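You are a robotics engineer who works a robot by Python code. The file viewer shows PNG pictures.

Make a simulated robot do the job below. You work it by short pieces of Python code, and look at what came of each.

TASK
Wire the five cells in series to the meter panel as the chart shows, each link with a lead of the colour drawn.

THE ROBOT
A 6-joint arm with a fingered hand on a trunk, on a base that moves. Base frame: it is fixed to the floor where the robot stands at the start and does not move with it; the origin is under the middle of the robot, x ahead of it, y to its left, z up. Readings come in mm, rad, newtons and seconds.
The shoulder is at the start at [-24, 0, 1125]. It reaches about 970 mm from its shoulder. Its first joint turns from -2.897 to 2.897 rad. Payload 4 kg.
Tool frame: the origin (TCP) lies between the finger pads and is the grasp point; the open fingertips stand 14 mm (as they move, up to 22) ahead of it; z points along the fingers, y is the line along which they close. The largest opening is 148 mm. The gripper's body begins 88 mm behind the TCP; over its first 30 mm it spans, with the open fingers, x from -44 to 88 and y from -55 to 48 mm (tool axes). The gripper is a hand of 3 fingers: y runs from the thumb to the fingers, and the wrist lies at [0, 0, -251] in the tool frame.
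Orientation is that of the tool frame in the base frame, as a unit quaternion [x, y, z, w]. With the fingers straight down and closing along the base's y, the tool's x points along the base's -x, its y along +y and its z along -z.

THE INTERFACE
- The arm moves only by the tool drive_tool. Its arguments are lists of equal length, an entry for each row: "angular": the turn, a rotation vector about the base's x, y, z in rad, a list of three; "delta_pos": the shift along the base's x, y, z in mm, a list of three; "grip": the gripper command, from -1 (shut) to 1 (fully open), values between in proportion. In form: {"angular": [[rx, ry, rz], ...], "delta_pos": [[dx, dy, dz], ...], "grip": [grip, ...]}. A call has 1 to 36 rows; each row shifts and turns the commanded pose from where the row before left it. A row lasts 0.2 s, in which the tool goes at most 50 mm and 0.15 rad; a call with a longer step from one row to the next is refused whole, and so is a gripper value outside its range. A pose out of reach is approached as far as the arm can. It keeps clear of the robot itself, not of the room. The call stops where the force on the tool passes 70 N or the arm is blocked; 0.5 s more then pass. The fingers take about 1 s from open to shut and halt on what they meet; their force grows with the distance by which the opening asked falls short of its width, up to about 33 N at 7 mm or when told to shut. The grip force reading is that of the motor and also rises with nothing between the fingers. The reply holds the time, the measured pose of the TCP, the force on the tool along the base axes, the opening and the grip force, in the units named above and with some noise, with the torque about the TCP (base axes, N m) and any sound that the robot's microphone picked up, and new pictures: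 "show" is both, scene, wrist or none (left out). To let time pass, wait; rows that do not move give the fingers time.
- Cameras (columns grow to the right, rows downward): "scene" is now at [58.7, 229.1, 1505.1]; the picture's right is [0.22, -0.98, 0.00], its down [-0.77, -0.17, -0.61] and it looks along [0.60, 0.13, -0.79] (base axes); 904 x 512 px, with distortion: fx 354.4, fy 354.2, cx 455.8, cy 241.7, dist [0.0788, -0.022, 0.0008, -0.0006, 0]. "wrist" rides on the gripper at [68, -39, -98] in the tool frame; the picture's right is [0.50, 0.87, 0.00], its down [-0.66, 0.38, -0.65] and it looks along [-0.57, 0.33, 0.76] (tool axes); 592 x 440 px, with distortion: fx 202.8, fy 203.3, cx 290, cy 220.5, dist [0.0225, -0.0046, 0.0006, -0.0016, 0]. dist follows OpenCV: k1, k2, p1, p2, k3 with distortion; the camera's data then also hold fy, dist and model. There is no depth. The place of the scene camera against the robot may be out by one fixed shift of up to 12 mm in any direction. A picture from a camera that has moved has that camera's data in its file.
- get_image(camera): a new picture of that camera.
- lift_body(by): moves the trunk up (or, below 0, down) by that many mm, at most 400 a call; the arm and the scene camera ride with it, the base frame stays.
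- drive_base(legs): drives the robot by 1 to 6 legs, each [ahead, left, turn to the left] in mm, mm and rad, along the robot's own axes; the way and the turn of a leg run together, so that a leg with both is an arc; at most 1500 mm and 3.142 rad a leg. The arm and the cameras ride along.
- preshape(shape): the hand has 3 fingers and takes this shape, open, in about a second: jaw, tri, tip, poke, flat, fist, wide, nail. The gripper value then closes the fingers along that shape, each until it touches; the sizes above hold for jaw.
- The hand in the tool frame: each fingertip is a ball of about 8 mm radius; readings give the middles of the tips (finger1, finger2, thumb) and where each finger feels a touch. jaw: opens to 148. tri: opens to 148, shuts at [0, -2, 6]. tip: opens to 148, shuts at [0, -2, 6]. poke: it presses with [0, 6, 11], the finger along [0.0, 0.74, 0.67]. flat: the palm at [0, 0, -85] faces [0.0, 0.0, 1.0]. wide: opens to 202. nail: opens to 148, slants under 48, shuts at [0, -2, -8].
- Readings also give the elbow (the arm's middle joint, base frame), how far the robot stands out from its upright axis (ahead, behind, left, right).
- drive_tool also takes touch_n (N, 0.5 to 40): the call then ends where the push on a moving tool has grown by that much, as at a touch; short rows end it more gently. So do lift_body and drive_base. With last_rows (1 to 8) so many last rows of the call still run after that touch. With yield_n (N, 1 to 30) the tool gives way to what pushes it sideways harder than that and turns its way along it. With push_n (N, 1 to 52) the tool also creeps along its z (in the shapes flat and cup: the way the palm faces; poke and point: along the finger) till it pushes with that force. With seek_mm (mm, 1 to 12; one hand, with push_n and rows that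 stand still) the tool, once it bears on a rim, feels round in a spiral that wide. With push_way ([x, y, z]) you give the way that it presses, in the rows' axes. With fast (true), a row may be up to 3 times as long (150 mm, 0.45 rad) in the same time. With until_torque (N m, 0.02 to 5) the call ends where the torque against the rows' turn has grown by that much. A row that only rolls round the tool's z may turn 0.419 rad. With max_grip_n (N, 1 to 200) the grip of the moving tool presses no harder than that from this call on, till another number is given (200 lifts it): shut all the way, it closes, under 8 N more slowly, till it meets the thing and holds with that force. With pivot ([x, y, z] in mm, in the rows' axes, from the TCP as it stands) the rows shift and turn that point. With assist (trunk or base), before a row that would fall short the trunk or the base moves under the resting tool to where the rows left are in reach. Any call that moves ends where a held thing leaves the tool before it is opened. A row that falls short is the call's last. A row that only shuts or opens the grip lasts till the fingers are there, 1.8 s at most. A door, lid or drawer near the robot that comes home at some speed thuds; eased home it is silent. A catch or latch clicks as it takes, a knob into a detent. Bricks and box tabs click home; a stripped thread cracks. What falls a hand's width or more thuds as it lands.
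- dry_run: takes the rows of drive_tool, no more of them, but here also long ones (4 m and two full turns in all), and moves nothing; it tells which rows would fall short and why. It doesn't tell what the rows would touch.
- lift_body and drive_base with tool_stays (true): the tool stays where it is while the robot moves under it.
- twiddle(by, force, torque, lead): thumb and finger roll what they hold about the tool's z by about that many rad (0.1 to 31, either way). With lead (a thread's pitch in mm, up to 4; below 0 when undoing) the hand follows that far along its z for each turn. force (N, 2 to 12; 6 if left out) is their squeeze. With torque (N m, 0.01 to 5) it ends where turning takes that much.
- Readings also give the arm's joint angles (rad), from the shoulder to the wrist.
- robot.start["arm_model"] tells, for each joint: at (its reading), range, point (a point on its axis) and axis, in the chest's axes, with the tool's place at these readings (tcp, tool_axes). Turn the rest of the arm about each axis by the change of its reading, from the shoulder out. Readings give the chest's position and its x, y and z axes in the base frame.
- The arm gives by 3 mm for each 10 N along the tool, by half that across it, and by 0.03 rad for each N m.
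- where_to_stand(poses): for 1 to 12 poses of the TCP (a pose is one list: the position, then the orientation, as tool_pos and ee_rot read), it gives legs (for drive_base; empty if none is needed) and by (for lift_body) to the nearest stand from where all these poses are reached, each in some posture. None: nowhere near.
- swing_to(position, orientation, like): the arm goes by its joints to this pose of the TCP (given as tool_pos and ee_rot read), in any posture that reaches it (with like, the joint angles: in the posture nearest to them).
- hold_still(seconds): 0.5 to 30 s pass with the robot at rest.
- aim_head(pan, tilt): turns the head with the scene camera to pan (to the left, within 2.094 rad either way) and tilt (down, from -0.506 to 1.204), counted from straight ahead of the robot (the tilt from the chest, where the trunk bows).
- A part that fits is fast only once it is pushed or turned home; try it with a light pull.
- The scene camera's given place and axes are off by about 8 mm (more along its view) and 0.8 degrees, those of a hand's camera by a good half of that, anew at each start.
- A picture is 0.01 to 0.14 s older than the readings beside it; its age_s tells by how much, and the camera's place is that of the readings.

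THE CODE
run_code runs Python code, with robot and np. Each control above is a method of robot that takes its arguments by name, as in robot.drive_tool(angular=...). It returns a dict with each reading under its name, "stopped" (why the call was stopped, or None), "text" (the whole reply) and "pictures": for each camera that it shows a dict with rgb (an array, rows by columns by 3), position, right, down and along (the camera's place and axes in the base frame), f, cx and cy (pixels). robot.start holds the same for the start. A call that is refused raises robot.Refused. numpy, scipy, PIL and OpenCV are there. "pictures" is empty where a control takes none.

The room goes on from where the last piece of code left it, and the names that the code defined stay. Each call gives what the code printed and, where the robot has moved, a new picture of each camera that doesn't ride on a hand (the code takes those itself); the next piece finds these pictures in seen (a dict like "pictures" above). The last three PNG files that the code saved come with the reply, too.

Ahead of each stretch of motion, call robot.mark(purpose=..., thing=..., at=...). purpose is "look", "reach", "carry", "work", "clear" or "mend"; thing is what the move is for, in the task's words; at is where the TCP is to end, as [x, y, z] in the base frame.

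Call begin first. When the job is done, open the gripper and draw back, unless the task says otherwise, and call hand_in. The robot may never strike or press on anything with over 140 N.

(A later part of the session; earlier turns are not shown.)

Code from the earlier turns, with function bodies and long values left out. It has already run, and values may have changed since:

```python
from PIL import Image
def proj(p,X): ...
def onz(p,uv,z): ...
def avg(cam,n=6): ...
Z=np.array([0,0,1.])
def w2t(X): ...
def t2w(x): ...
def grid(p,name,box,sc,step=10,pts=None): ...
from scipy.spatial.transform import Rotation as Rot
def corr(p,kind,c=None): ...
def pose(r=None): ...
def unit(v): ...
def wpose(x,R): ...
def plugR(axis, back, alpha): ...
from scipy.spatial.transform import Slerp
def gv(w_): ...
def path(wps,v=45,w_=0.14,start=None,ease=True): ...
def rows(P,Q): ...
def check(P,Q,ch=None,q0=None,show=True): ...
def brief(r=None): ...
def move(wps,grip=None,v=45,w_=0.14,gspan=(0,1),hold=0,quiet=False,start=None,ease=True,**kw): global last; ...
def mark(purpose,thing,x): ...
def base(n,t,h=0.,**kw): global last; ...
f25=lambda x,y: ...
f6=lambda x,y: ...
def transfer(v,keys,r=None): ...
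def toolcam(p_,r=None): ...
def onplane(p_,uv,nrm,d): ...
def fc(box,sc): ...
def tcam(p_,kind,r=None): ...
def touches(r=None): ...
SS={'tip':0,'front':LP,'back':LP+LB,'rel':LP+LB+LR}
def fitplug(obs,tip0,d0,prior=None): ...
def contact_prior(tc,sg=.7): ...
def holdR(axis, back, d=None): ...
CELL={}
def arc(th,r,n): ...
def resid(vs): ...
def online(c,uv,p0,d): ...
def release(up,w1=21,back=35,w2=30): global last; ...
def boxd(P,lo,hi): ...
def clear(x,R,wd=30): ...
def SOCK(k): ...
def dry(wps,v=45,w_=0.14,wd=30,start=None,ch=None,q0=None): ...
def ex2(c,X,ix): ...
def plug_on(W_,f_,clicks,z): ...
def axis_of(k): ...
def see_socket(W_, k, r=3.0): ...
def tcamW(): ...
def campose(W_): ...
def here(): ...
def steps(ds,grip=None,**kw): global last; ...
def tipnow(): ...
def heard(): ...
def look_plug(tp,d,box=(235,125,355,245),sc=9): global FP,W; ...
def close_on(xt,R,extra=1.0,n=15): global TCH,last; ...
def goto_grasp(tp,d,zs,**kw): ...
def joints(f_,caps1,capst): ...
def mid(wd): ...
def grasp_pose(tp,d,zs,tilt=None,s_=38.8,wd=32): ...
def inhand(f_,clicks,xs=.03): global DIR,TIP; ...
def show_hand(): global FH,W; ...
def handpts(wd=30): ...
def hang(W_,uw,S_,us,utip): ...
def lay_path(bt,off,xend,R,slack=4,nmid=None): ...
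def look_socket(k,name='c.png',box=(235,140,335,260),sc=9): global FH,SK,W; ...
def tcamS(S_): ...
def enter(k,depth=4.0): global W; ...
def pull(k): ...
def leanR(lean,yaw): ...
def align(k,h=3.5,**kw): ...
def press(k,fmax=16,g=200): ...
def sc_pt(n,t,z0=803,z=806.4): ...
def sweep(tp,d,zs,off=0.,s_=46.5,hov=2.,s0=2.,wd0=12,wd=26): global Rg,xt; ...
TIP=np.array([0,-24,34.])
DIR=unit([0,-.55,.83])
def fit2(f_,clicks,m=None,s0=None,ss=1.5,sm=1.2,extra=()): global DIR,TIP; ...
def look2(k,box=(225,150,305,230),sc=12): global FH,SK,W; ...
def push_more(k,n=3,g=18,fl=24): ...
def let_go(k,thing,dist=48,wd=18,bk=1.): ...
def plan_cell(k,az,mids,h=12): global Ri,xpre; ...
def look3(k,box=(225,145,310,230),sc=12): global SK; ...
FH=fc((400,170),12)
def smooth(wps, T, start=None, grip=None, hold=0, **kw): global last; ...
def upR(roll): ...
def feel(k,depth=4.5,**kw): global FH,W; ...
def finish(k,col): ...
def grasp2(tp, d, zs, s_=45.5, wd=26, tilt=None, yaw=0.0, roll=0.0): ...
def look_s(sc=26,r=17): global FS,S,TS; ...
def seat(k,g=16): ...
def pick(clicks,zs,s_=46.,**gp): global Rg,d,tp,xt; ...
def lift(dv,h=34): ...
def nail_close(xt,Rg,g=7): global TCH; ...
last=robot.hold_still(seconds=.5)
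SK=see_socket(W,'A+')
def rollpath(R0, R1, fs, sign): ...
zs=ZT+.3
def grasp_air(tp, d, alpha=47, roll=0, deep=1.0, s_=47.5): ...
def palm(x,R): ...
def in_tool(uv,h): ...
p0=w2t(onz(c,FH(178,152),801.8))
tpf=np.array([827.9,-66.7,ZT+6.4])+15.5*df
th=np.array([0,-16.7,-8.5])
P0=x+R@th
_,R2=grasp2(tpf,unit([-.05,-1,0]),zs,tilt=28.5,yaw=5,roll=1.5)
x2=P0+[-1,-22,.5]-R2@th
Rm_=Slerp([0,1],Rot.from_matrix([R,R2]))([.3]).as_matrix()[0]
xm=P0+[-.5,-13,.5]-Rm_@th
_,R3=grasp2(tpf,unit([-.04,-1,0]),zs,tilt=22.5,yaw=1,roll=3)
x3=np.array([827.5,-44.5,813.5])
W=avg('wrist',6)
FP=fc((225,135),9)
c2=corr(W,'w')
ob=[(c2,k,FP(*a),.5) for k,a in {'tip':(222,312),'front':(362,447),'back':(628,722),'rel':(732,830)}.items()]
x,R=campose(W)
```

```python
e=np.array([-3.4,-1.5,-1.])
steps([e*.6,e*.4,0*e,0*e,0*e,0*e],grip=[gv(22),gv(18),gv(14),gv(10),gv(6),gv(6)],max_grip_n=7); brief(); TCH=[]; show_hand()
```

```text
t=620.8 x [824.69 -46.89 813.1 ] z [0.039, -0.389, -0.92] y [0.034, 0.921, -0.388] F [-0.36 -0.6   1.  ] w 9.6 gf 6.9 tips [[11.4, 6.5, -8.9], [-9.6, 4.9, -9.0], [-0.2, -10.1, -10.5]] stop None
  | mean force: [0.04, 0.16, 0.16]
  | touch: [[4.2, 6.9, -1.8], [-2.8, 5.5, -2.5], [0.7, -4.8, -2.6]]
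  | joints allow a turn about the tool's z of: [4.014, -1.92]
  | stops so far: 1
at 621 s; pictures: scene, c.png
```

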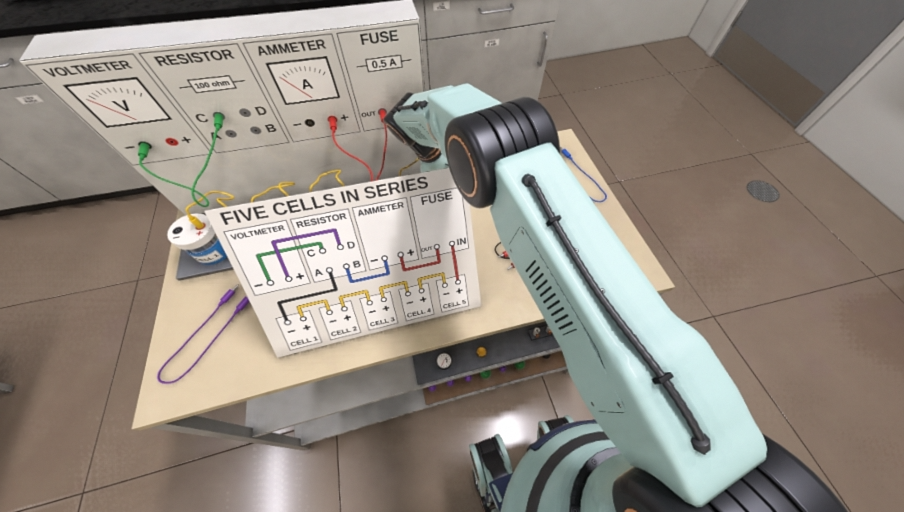

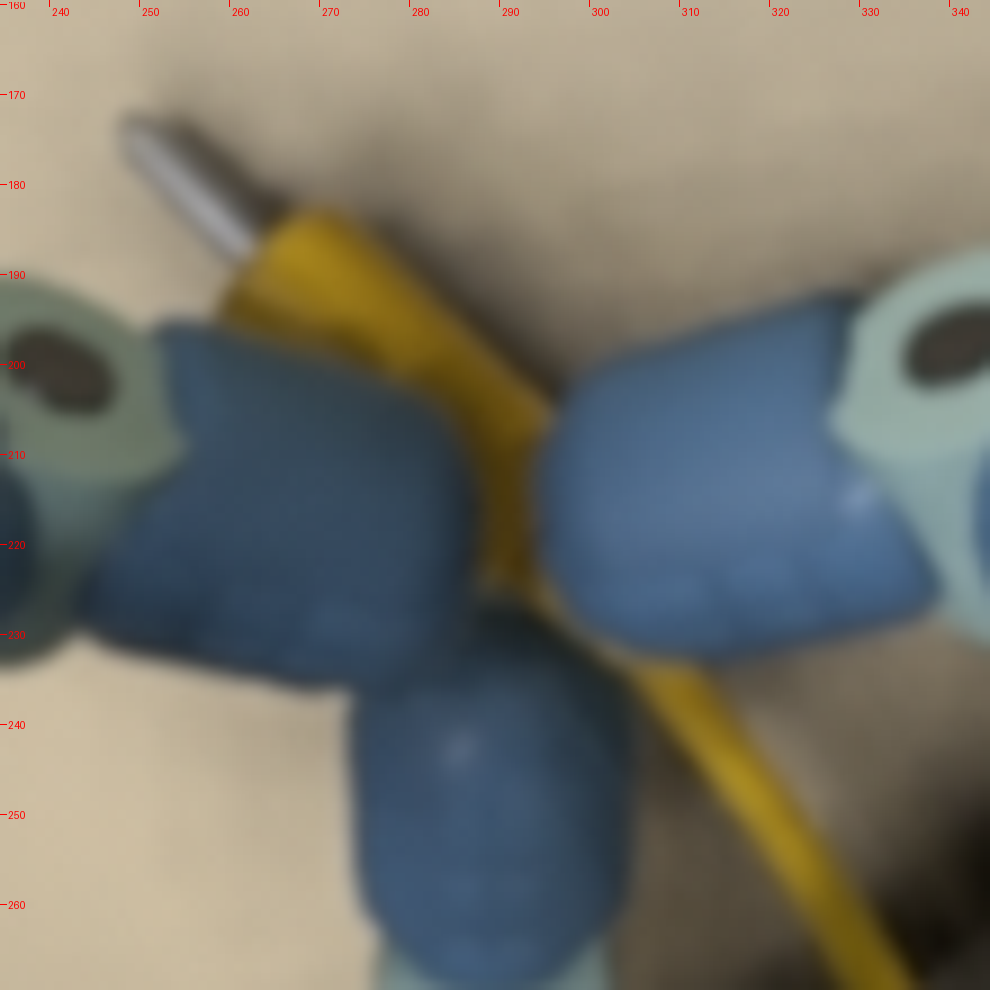

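```python
mark('carry','yellow plug to cell 4 +',CELL['4+']+[0,0,55])
steps([np.array([-.5,-1,5.]),np.array([-.5,-1,8.]),np.array([0,0,6.]),0*Z]); brief()
if all(touches()[:2]):
    steps([Z*2,Z*2,Z*2,0*Z],grip=[-1.]*4,max_grip_n=7); brief()
show_hand()
```

```text
t=622.1 x [823.74 -48.66 830.3 ] z [0.04, -0.386, -0.922] y [0.035, 0.923, -0.384] F [ 0.38 -0.34 -0.5 ] w 8.4 gf 6.9 tips [[10.0, 4.8, -9.3], [-8.3, 4.6, -11.1], [-0.2, -10.1, -10.5]] stop None
  | touch: [[4.2, 6.0, -1.9], [-1.9, 5.4, -2.9], [1.6, -4.5, -3.6]]
  | joints allow a turn about the tool's z of: [4.014, -1.92]
  | stops so far: 1
t=623.4 x [824.91 -47.49 837.9 ] z [0.041, -0.388, -0.921] y [0.037, 0.922, -0.387] F [ 0.2  -0.24  0.1 ] w 4.0 gf 7.7 tips [[9.1, 4.3, -9.2], [-7.6, 3.4, -8.8], [-0.1, -7.1, -9.9]] stop None
  | touch: [[3.0, 4.4, -4.3], [-2.4, 3.2, -5.1], [-0.1, -2.2, -5.8]]
  | joints allow a turn about the tool's z of: [4.014, -1.92]
  | stops so far: 1
at 623 s; pictures: scene, c.png
```

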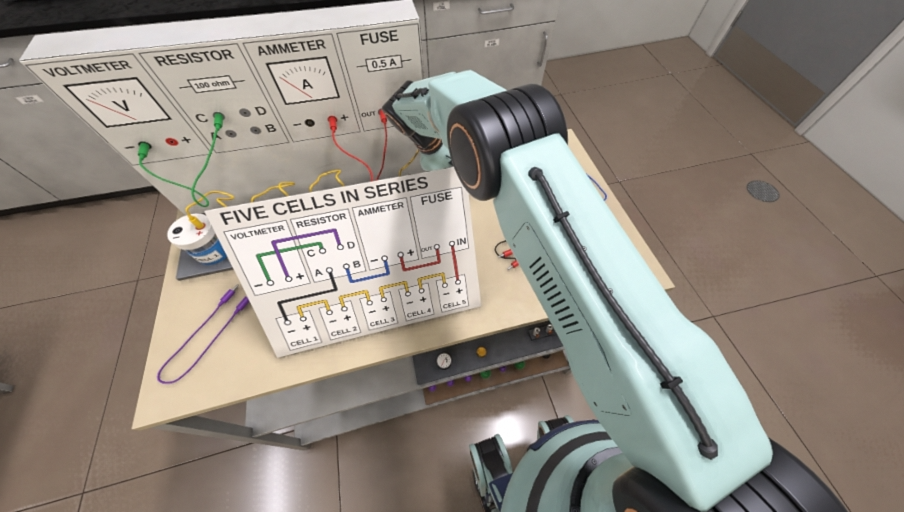

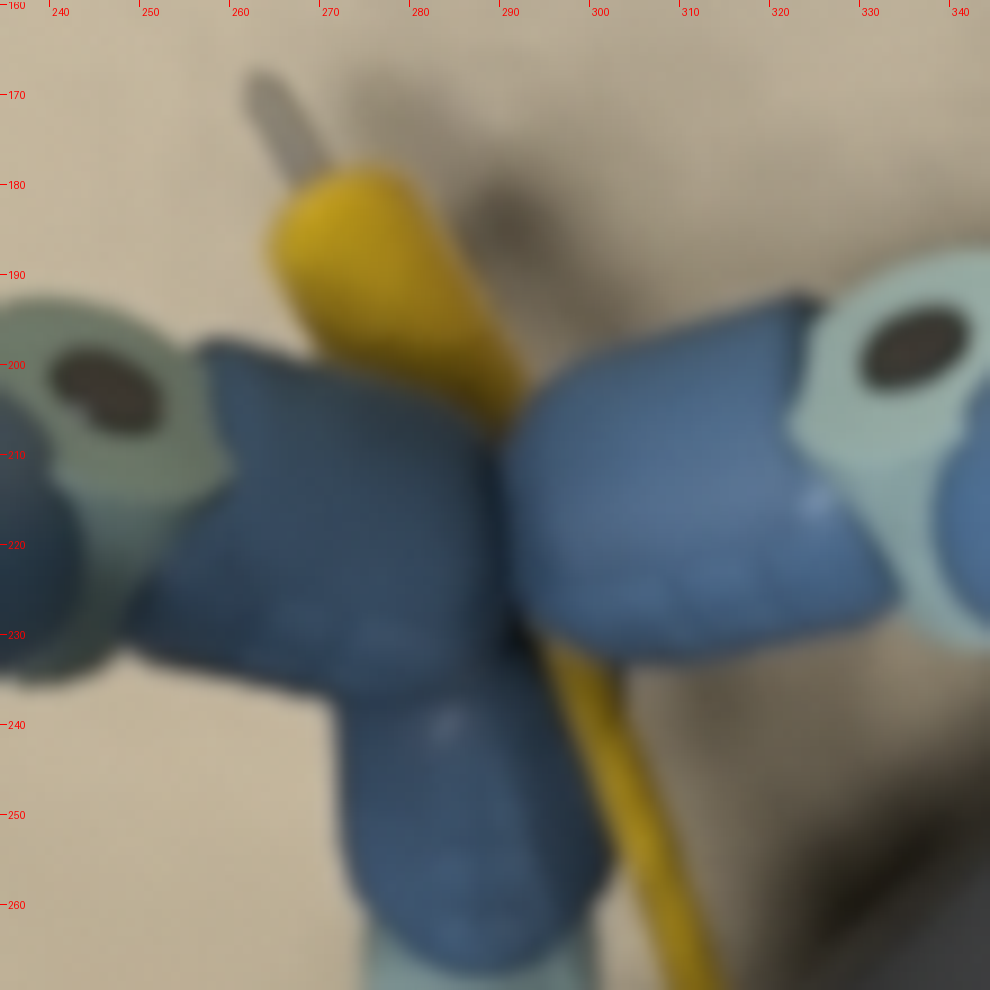

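```python
fit2(FH,{'tip':(264,88),'front':(345,228)},s0=48.5,ss=.8)
for az in (-75,-90,-105,-120,-135,90,105,120):
    R_=holdR((0,0,-1),(np.cos(np.radians(az)),np.sin(np.radians(az)),0)); xs=CELL['4+']+[0,0,-17]-R_@TIP
    print(az,clear(xs,R_,6),'cam',np.round(xs+R_@handpts(6)[15,:3]),'wrist',np.round(xs+R_@handpts(6)[20,:3]))
```

```text
tip [  2.28 -21.96  36.29] dir [0.043, -0.533, 0.845] alpha 32.3 res [ 0.1  0.  -0.1 -0.   0.   0.   0.1  0.  -0. ] sd [0.66 0.39 1.02]
s 48.5
-75 {'panel': (34, 20), 'chart': (76, 15), 'table': (114, 11), 'lids': (19, 10), 'plugs': (6, 12)} cam [731.  45. 990.] wrist [ 810.   30. 1138.]
-90 {'panel': (62, 7), 'chart': (52, 15), 'table': (114, 11), 'lids': (18, 11), 'plugs': (-11, 12)} cam [702.  60. 990.] wrist [ 775.   26. 1138.]
-105 {'panel': (63, 7), 'chart': (31, 15), 'table': (114, 11), 'lids': (19, 10), 'plugs': (-4, 12)} cam [679.  82. 990.] wrist [ 740.   30. 1138.]
-120 {'panel': (67, 7), 'chart': (17, 15), 'table': (114, 11), 'lids': (19, 10), 'plugs': (14, 12)} cam [662. 110. 990.] wrist [ 707.   43. 1138.]
-135 {'panel': (74, 7), 'chart': (9, 15), 'table': (114, 11), 'lids': (18, 11), 'plugs': (14, 1)} cam [652. 140. 990.] wrist [ 679.   65. 1138.]
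90 {'panel': (21, 15), 'chart': (73, 9), 'table': (114, 11), 'lids': (13, 11), 'plugs': (-11, 11)} cam [846. 261. 990.] wrist [ 774.  296. 1138.]
105 {'panel': (50, 15), 'chart': (54, 19), 'table': (114, 11), 'lids': (13, 11), 'plugs': (-2, 11)} cam [817. 276. 990.] wrist [ 739.  291. 1138.]
120 {'panel': (68, 2), 'chart': (30, 19), 'table': (114, 11), 'lids': (13, 11), 'plugs': (7, 11)} cam [786. 283. 990.] wrist [ 706.  277. 1138.]
at 623 s; pictures: none, as the robot has not moved
```

```python
def azR(az): return holdR((0,0,-1),(np.cos(np.radians(az)),np.sin(np.radians(az)),0))
x,R=pose(); Ri=azR(-118); xpre=CELL['4+']+[0,0,9]-Ri@TIP; Ra=azR(-97)
Rh=Slerp([0,1],Rot.from_matrix([R,Ra]))([.12,.55]).as_matrix()
wp=[((815,-55,900),Rh[0]),((795,-35,985),Rh[1]),((784,55,1012),Ra),((782,140,1002),azR(-102)),(xpre+[2,0,16],azR(-114)),(xpre,Ri)]
dry(wp,v=26,w_=.12,wd=6); P,Q=path(wp,26,.12); print(np.round(P+Q.apply(TIP)))
```

```text
rows 17 ikerr 0.0 maxdq 0.15 chart fore/hand 94 76 q min [-0.24, 0.64, 0.98, -0.49, 0.57, -1.83] max [-0.01, 1.07, 1.55, 0.77, 1.07, -1.08] end [-0.24, 0.64, 1.55, 0.77, 0.57, -1.55]
{'panel': (13, 7, 0), 'chart': (0, 15, 15), 'table': (35, 0, 0), 'lids': (14, 4, 0), 'plugs': (23, 12, 17)}
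every row is in reach
[[823. -82. 813.]
 [822. -84. 822.]
 [818. -86. 846.]
 [814. -86. 870.]
 [809. -81. 892.]
 [803. -73. 914.]
 [798. -62. 935.]
 [793. -48. 948.]
 [789. -24. 957.]
 [787.   5. 964.]
 [785.  35. 968.]
 [783.  64. 969.]
 [783.  90. 968.]
 [783. 115. 965.]
 [782. 141. 960.]
 [779. 155. 943.]
 [775. 161. 919.]
 [774. 161. 909.]]
at 623 s; pictures: scene
```

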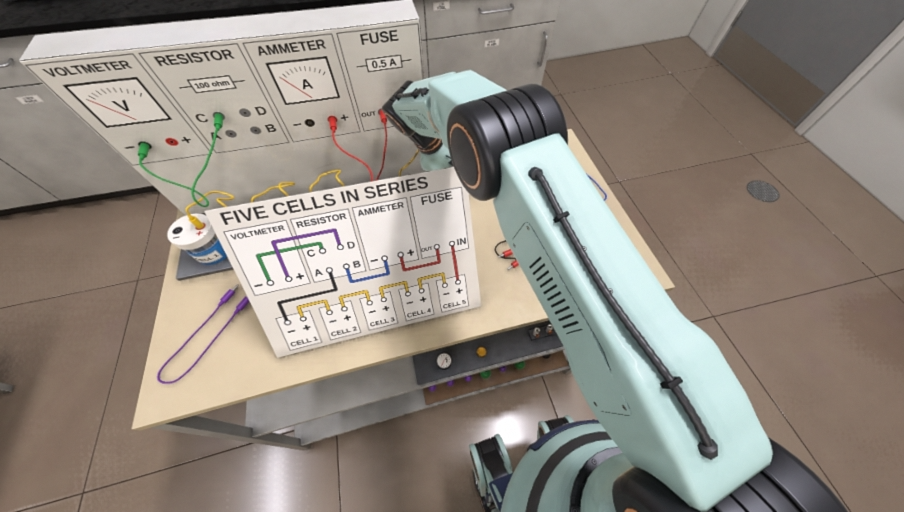

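```python
Ri=azR(-114); xpre=CELL['4+']+[0,0,8]-Ri@TIP
wp=[((815,-55,900),Rh[0]),((795,-35,985),Rh[1]),((784,55,1012),Ra),((784,145,998),azR(-98)),(xpre+[5,0,15],azR(-105)),(xpre,Ri)]
dry(wp,v=22,w_=.1,wd=6); print(clear(xpre,Ri,6),clear(xpre-[0,0,25],Ri,6))
```

```text
rows 21 ikerr 0.0 maxdq 0.12 chart fore/hand 94 80 q min [-0.23, 0.64, 0.98, -0.49, 0.62, -1.84] max [-0.01, 1.07, 1.52, 0.77, 1.07, -1.08] end [-0.23, 0.66, 1.52, 0.77, 0.62, -1.6]
{'panel': (13, 7, 0), 'chart': (9, 15, 21), 'table': (35, 0, 0), 'lids': (14, 4, 0), 'plugs': (19, 12, 20)}
every row is in reach
{'panel': (65, 7), 'chart': (9, 15), 'table': (139, 11), 'lids': (42, 11), 'plugs': (19, 12)} {'panel': (65, 7), 'chart': (22, 15), 'table': (114, 11), 'lids': (19, 10), 'plugs': (7, 12)}
at 623 s; pictures: scene
```

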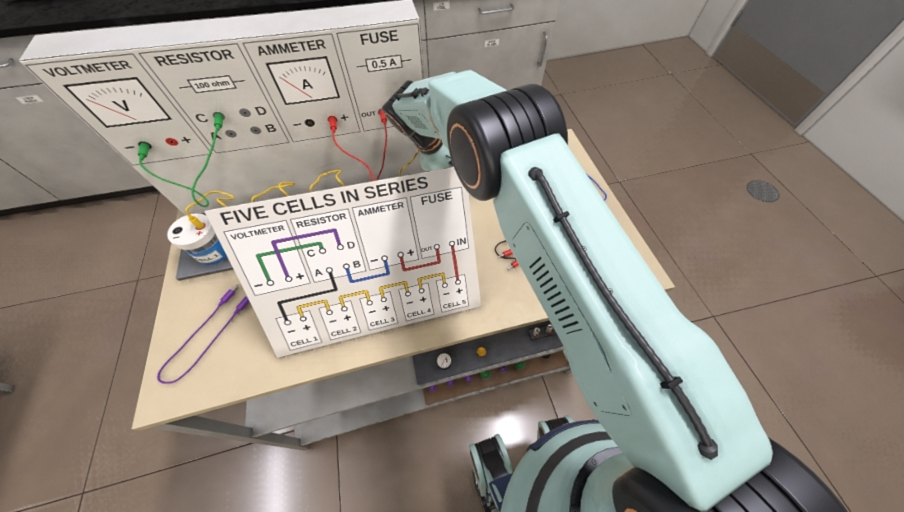

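```python
mark('carry','yellow plug to cell 4 +',xpre)
move(wp,v=22,w_=.1,hold=2,max_grip_n=9)
look3('4+',(230,135,320,225),11)
Image.fromarray(avg('wrist',2)['rgb']).resize((1480,1100),Image.BICUBIC).save('w.png')
```

```text
t=628.0 x [773.49 158.9  947.9 ] z [0.217, 0.488, -0.845] y [0.265, 0.804, 0.532] F [0.19 0.7  0.1 ] w 3.5 gf 9.3 tips [[8.9, 3.2, -9.8], [-7.6, 3.4, -8.8], [0.2, -7.2, -10.7]] stop None
  | mean force: [-0.14, -0.44, 0.74]
  | touch: [[3.6, 3.3, -4.2], [-2.9, 1.6, -4.7], [-1.1, -1.2, -5.9]]
  | joints allow a turn about the tool's z of: [4.538, -1.396]
  | stops so far: 1
socket [774.6 162.8 900. ] off [0.5 2.2 0. ] [[3.6, 3.3, -4.2], [-2.9, 1.6, -4.7], [-1.1, -1.2, -5.9]]
pred [[378.0, 383.0], [476.0, 553.0], [667.0, 888.0], [749.0, 1032.0]] sock [[388.0, 333.0]] tip-SK [-2.09 -3.76  6.59]
at 628 s; pictures: scene, c.png, w.png
```

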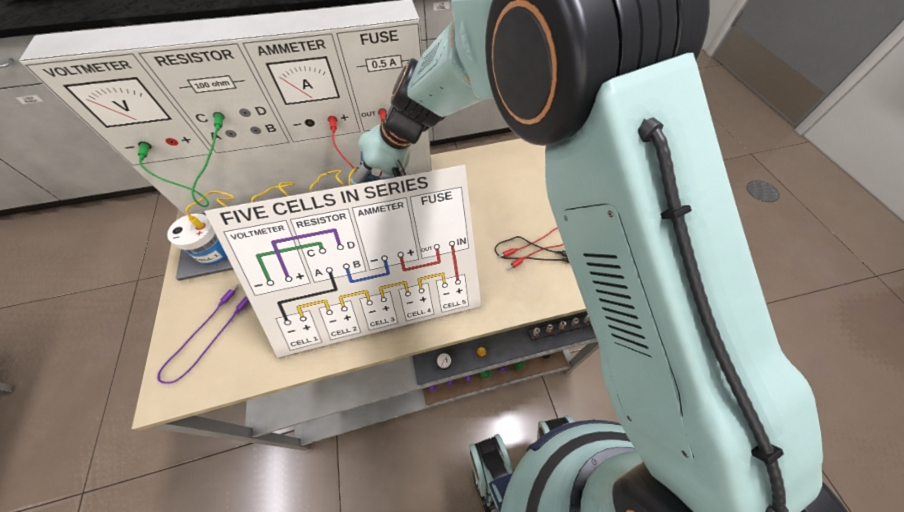

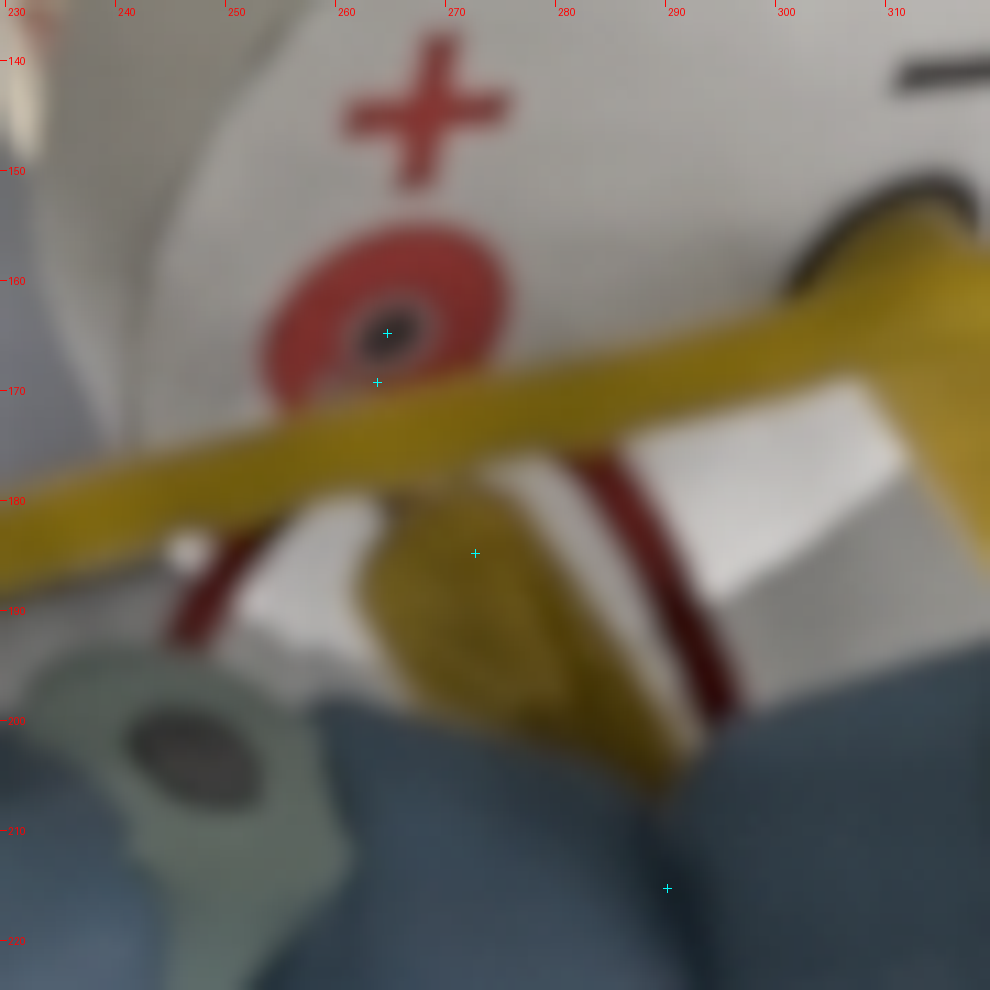

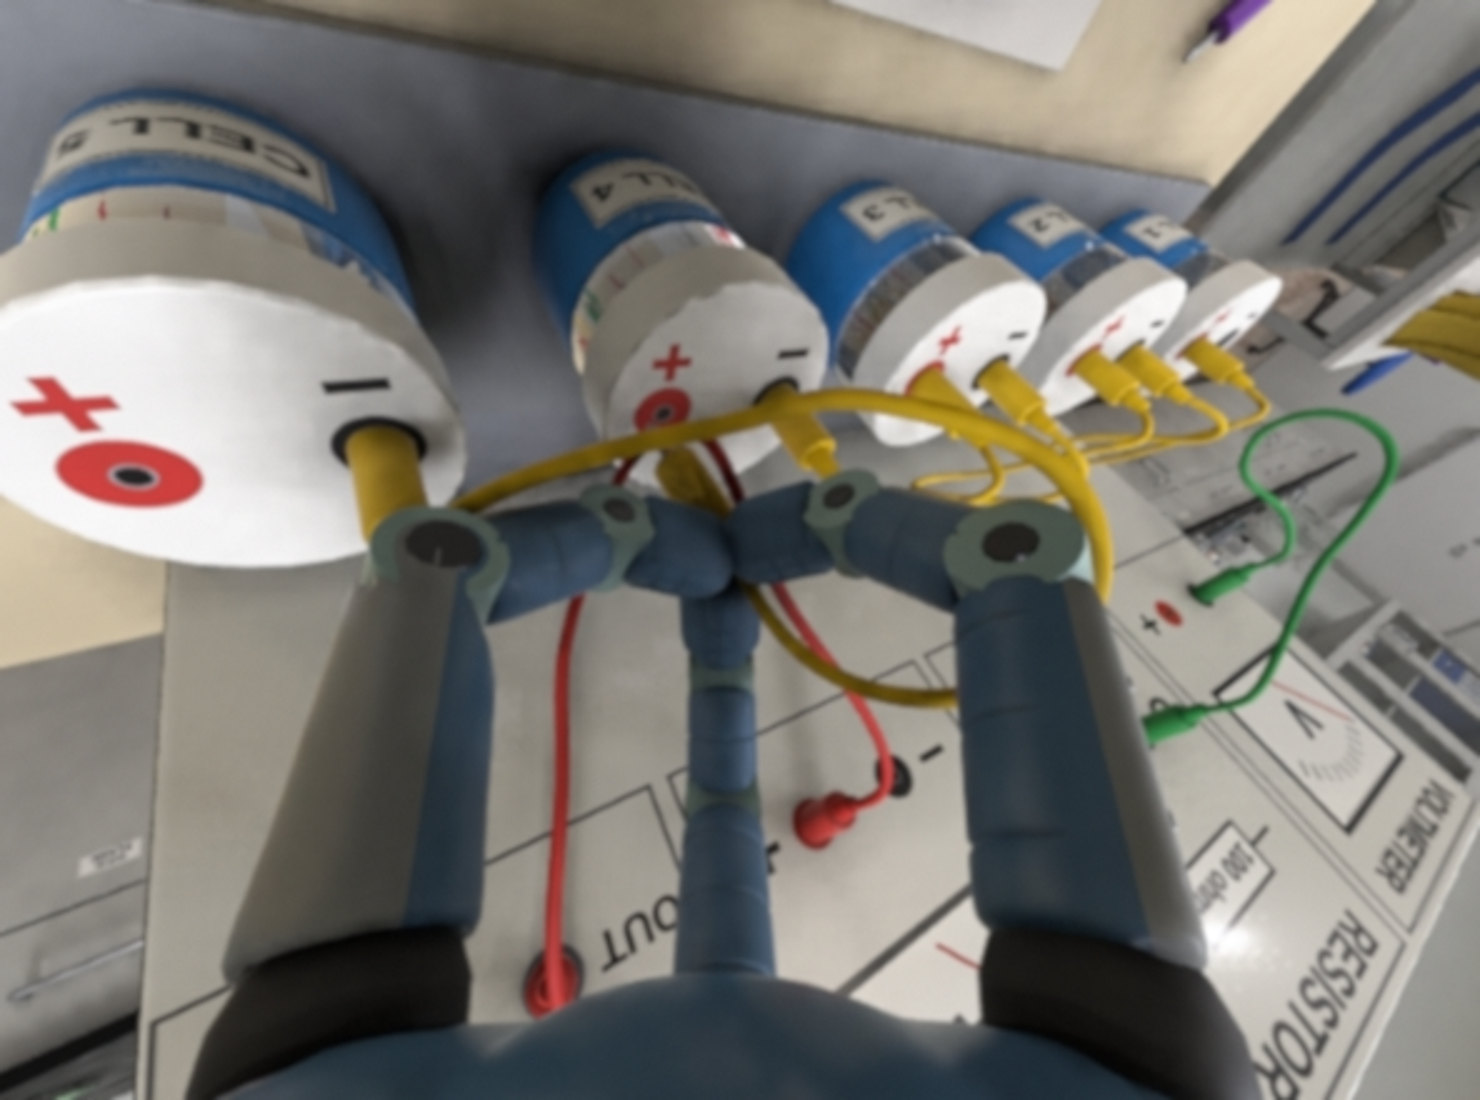

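```python
W=avg('wrist',16); c=corr(W,'w')
for uv in ((450,400),(590,450),(260,520),(720,710),(180,640)):
    print(uv,[np.round(w2t(onz(c,FH(*uv),z_))).tolist() for z_ in (902,915,930)])
print(SK,w2t(np.array(c['position'])))
Q=dict(W); Q['rgb']=np.clip((W['rgb'].astype(float)/255)**.6*290,0,255).astype(np.uint8); grid(Q,'c.png',(240,150,300,205),17,10)
```

```text
(450, 400) [[779.0, 167.0, 902.0], [767.0, 159.0, 915.0], [752.0, 150.0, 930.0]]
(590, 450) [[786.0, 180.0, 902.0], [773.0, 170.0, 915.0], [757.0, 159.0, 930.0]]
(260, 520) [[788.0, 154.0, 902.0], [774.0, 148.0, 915.0], [758.0, 141.0, 930.0]]
(720, 710) [[822.0, 202.0, 902.0], [804.0, 190.0, 915.0], [783.0, 175.0, 930.0]]
(180, 640) [[799.0, 149.0, 902.0], [784.0, 144.0, 915.0], [766.0, 137.0, 930.0]]
[774.6 162.8 900. ] [ 677.19  103.61 1006.18]
at 628 s; pictures: c.png
```

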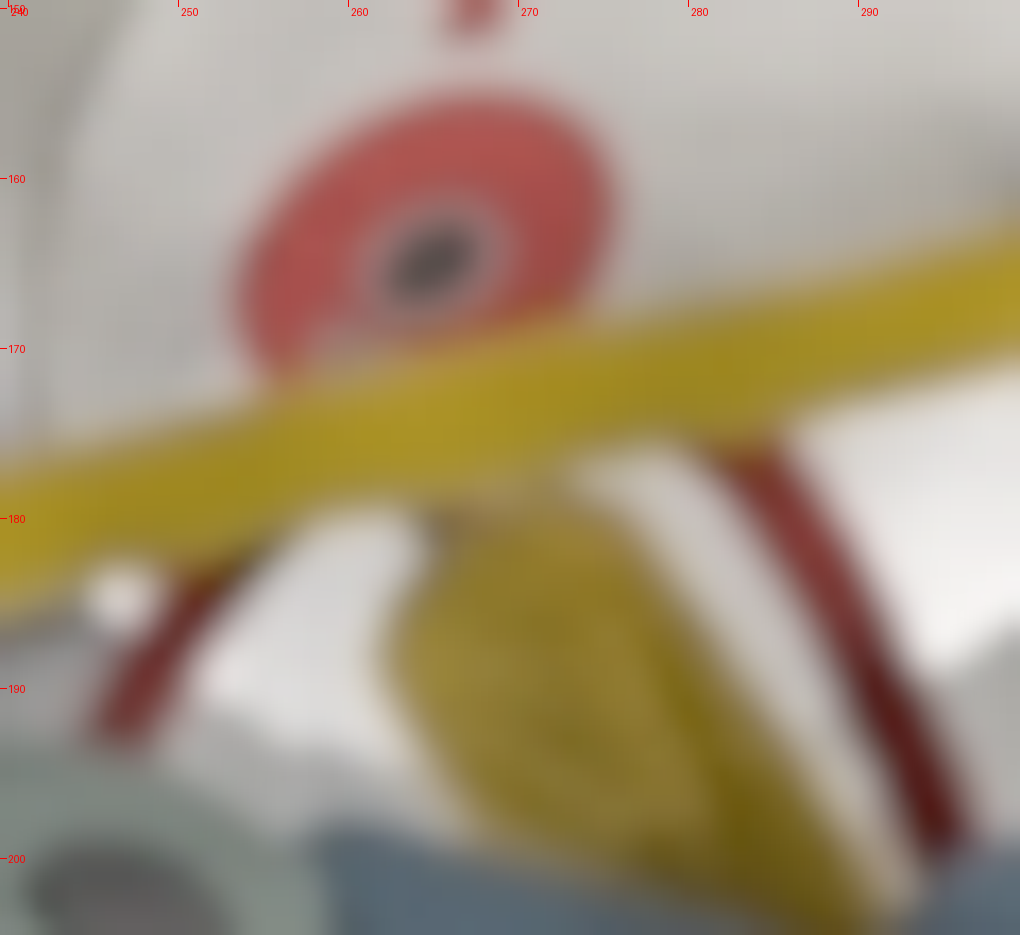

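```python
fit2(FH,{'tip':(327,385),'front':(440,548)},s0=48.5,ss=.8); x,R=here(); t0=tipnow(); print(R@DIR,t0,t0-SK)
mark('work','yellow plug into cell 4 +',SK-[0,0,15.5]-R@TIP)
a=np.array([SK[0]-1,SK[1]+1,901.5])-t0; b=np.array([19,3,0.]); print(clear(x+a+b,R,6))
steps([a*.5,a*.5,b/4,b/4,b/4,b/4,np.array([-10,-2,3.]),np.array([-8,-2,1.]),0*Z,0*Z]); brief()
look3('4+',(230,135,320,225),11)
```

```text
tip [  0.89 -24.73  35.68] dir [0.008, -0.566, 0.824] alpha 34.5 res [ 0.2 -0.1 -0.5  0.2  0.   0.3  0.2  0.1 -0. ] sd [0.66 0.37 1.02]
s 48.5
[ 0.02 -0.05 -1.  ] [772.95 156.05 905.69] [-1.65 -6.75  5.69]
{'panel': (48, 7), 'chart': (27, 15), 'table': (133, 11), 'lids': (33, 11), 'plugs': (10, 12)}
t=630.1 x [774.96 163.85 949.  ] z [0.219, 0.489, -0.844] y [0.262, 0.804, 0.534] F [-0.24  0.38 -0.4 ] w 3.5 gf 8.7 tips [[8.9, 3.2, -9.8], [-7.6, 3.4, -8.8], [0.2, -7.2, -10.7]] stop None
  | mean force: [0.01, -0.28, 0.16]
  | touch: [[3.0, 3.3, -4.1], [-3.4, 2.5, -4.9], [-1.7, -2.0, -6.6]]
  | joints allow a turn about the tool's z of: [4.538, -1.396]
  | stops so far: 1
socket [774.3 162.9 900. ] off [0.2 2.3 0. ] [[3.0, 3.3, -4.1], [-3.4, 2.5, -4.9], [-1.7, -2.0, -6.6]]
pred [[328.0, 384.0], [436.0, 550.0], [646.0, 874.0], [736.0, 1013.0]] sock [[297.0, 323.0]] tip-SK [-0.26 -0.32  6.16]
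at 630 s; pictures: scene, c.png
```

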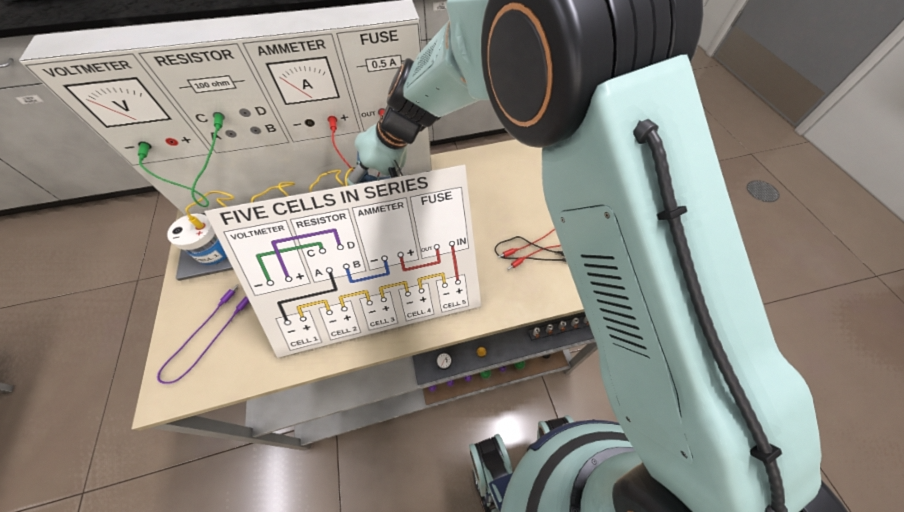

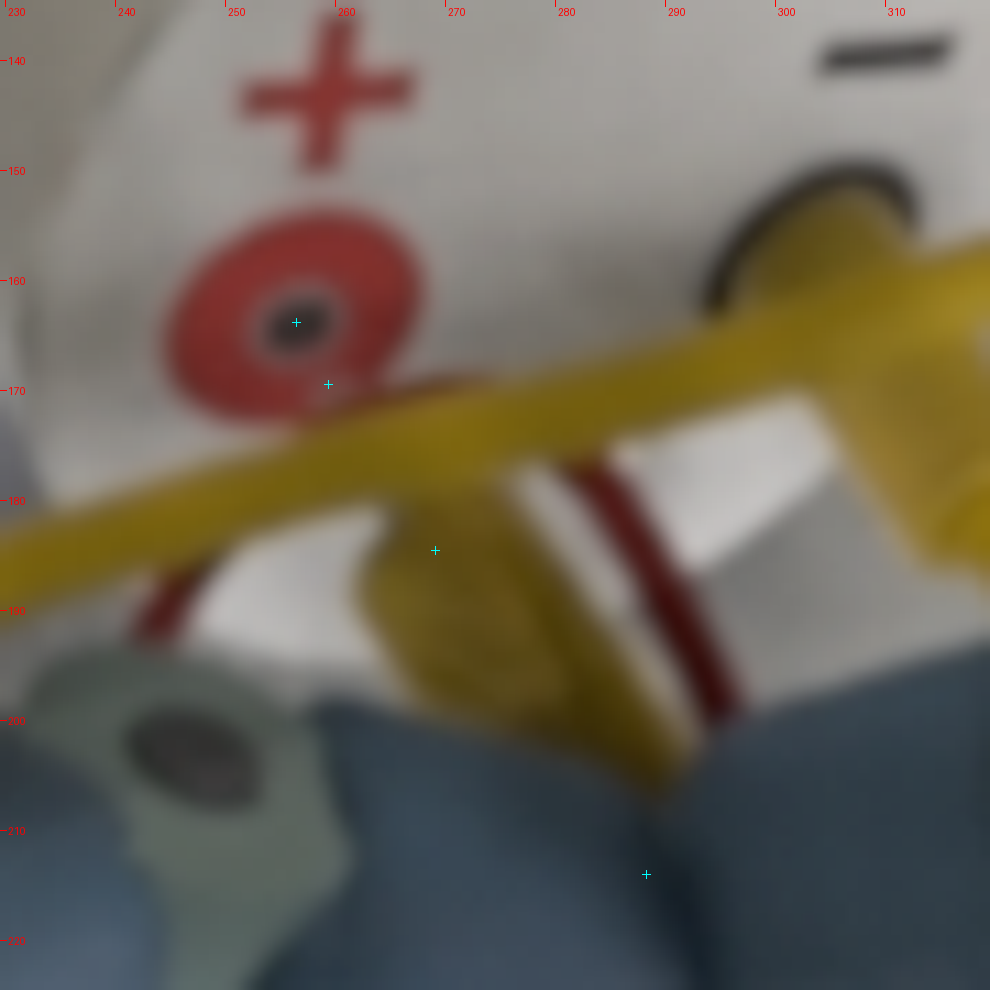

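```python
W=avg('wrist',30); c=corr(W,'w')
Q=dict(W); Q['rgb']=np.clip((W['rgb'].astype(float)/255)**.6*300,0,255).astype(np.uint8); grid(Q,'c.png',(245,155,290,190),22,5)
for uv in ((420,405),(590,465),(210,565),(720,710),(150,630)):
    print(uv,[np.round(w2t(onz(c,FH(*uv),z_))).tolist() for z_ in (902,910,920)])
Image.fromarray(Q['rgb']).resize((1480,1100),Image.BICUBIC).save('w.png')
```

```text
(420, 405) [[781.0, 172.0, 902.0], [773.0, 167.0, 910.0], [763.0, 161.0, 920.0]]
(590, 465) [[789.0, 187.0, 902.0], [781.0, 181.0, 910.0], [770.0, 174.0, 920.0]]
(210, 565) [[793.0, 158.0, 902.0], [784.0, 154.0, 910.0], [773.0, 150.0, 920.0]]
(720, 710) [[823.0, 209.0, 902.0], [812.0, 201.0, 910.0], [798.0, 192.0, 920.0]]
(150, 630) [[799.0, 154.0, 902.0], [790.0, 150.0, 910.0], [778.0, 146.0, 920.0]]
at 630 s; pictures: c.png, w.png
```

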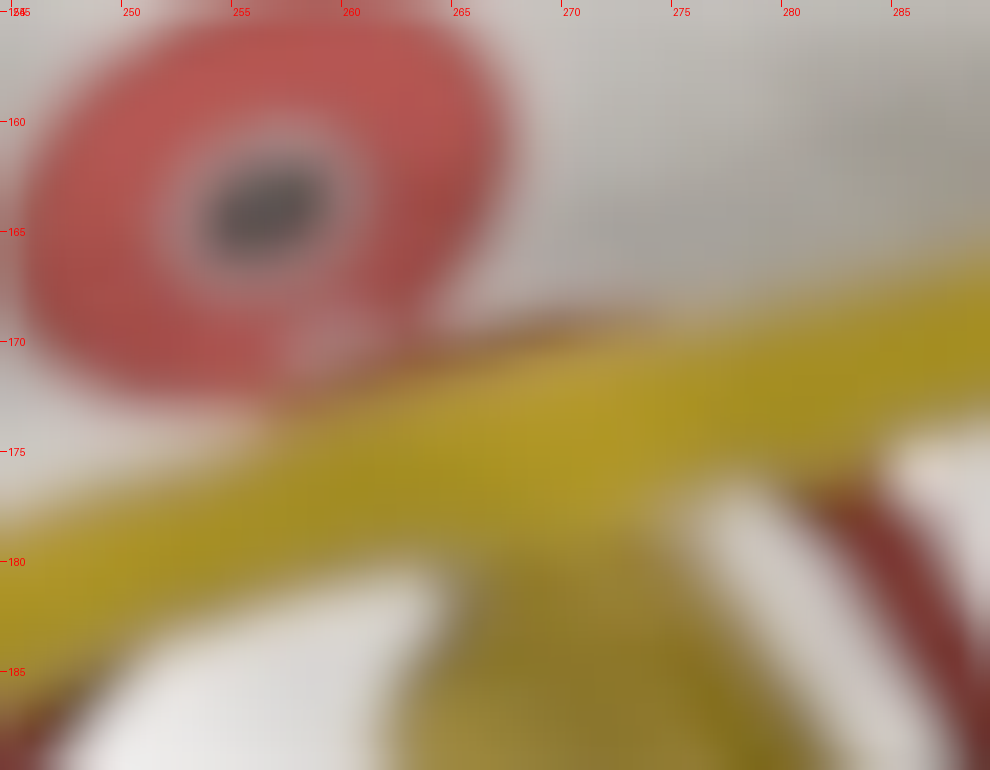

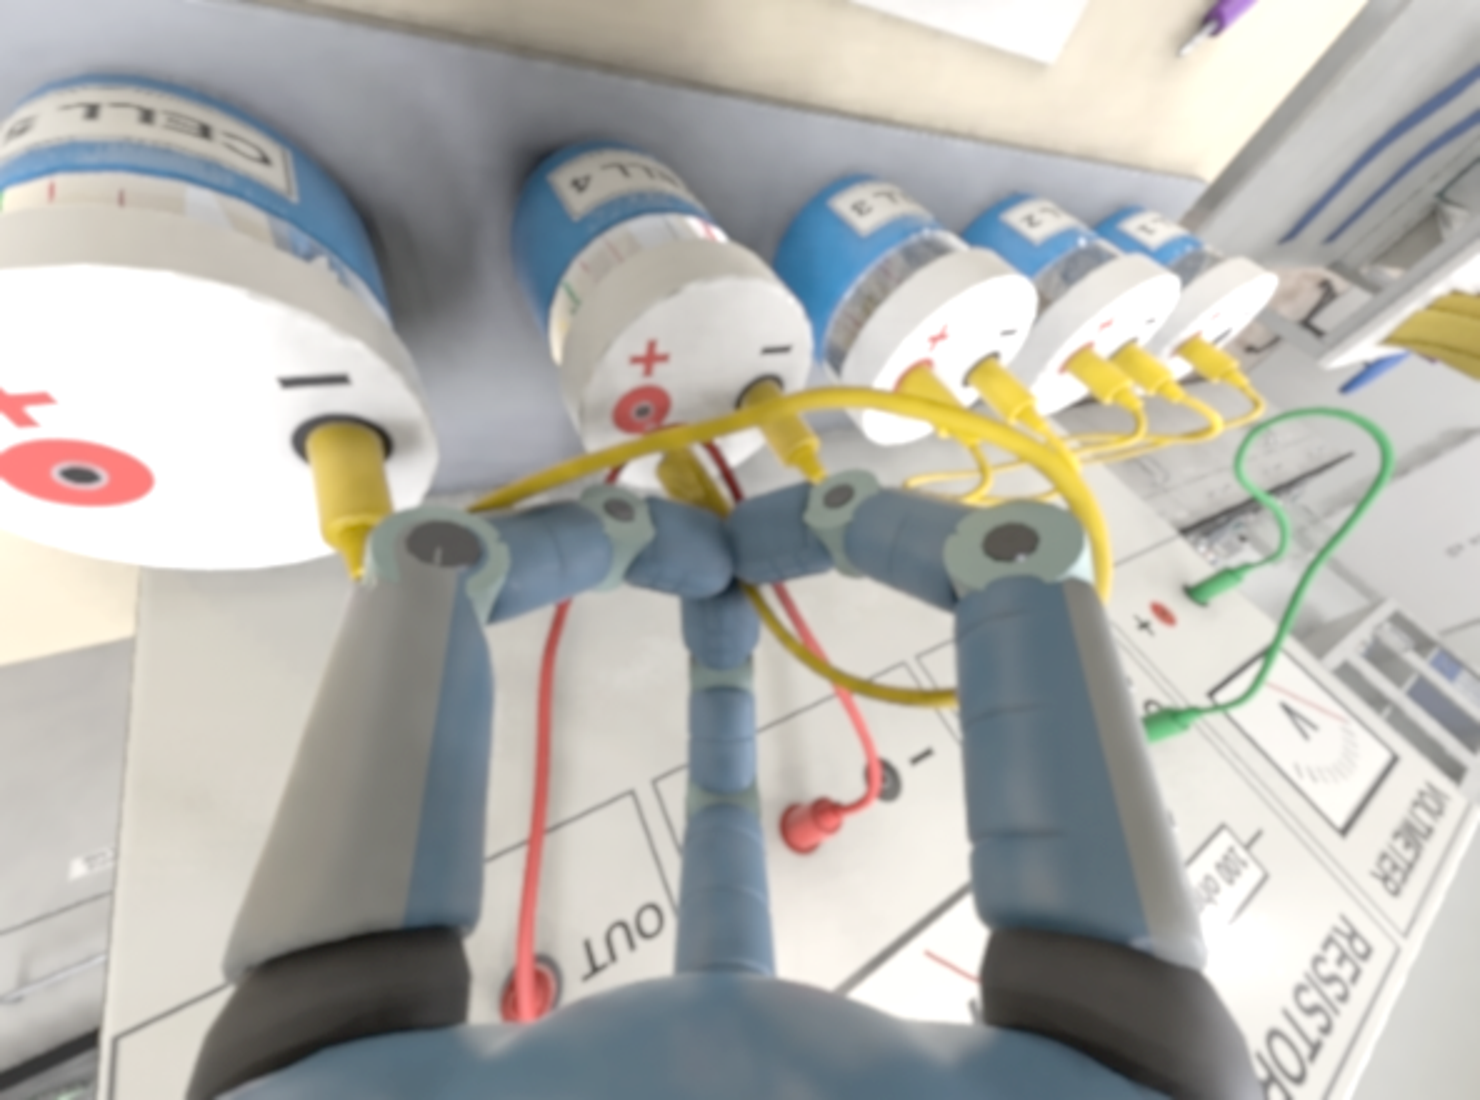

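```python
x,R=here(); print(clear(x+[2,0,8],R,6)); mark('mend','yellow plug at cell 4 +',x+[2,0,8])
steps([np.array([1,0,4.]),np.array([1,0,4.]),0*Z,0*Z,0*Z]); brief()
W=avg('wrist',12); c=corr(W,'w'); Q=dict(W); Q['rgb']=np.clip((W['rgb'].astype(float)/255)**.7*285,0,255).astype(np.uint8); grid(Q,'c.png',(230,135,320,225),11,10)
Image.fromarray(Q['rgb']).resize((1480,1100),Image.BICUBIC).save('w.png')
```

```text
{'panel': (64, 7), 'chart': (7, 15), 'table': (146, 11), 'lids': (47, 11), 'plugs': (25, 12)}
t=631.2 x [777.93 164.5  956.5 ] z [0.221, 0.488, -0.844] y [0.271, 0.801, 0.534] F [ 0.24  0.79 -0.6 ] w 3.5 gf 8.8 tips [[8.9, 3.2, -9.8], [-7.6, 3.4, -8.8], [0.2, -7.2, -10.7]] stop None
  | mean force: [0.02, -0.08, 0.0]
  | touch: [[2.6, 3.7, -3.8], [-2.5, 1.4, -4.7], [-0.7, -1.3, -6.2]]
  | joints allow a turn about the tool's z of: [4.538, -1.396]
  | stops so far: 1
at 631 s; pictures: scene, c.png, w.png
```

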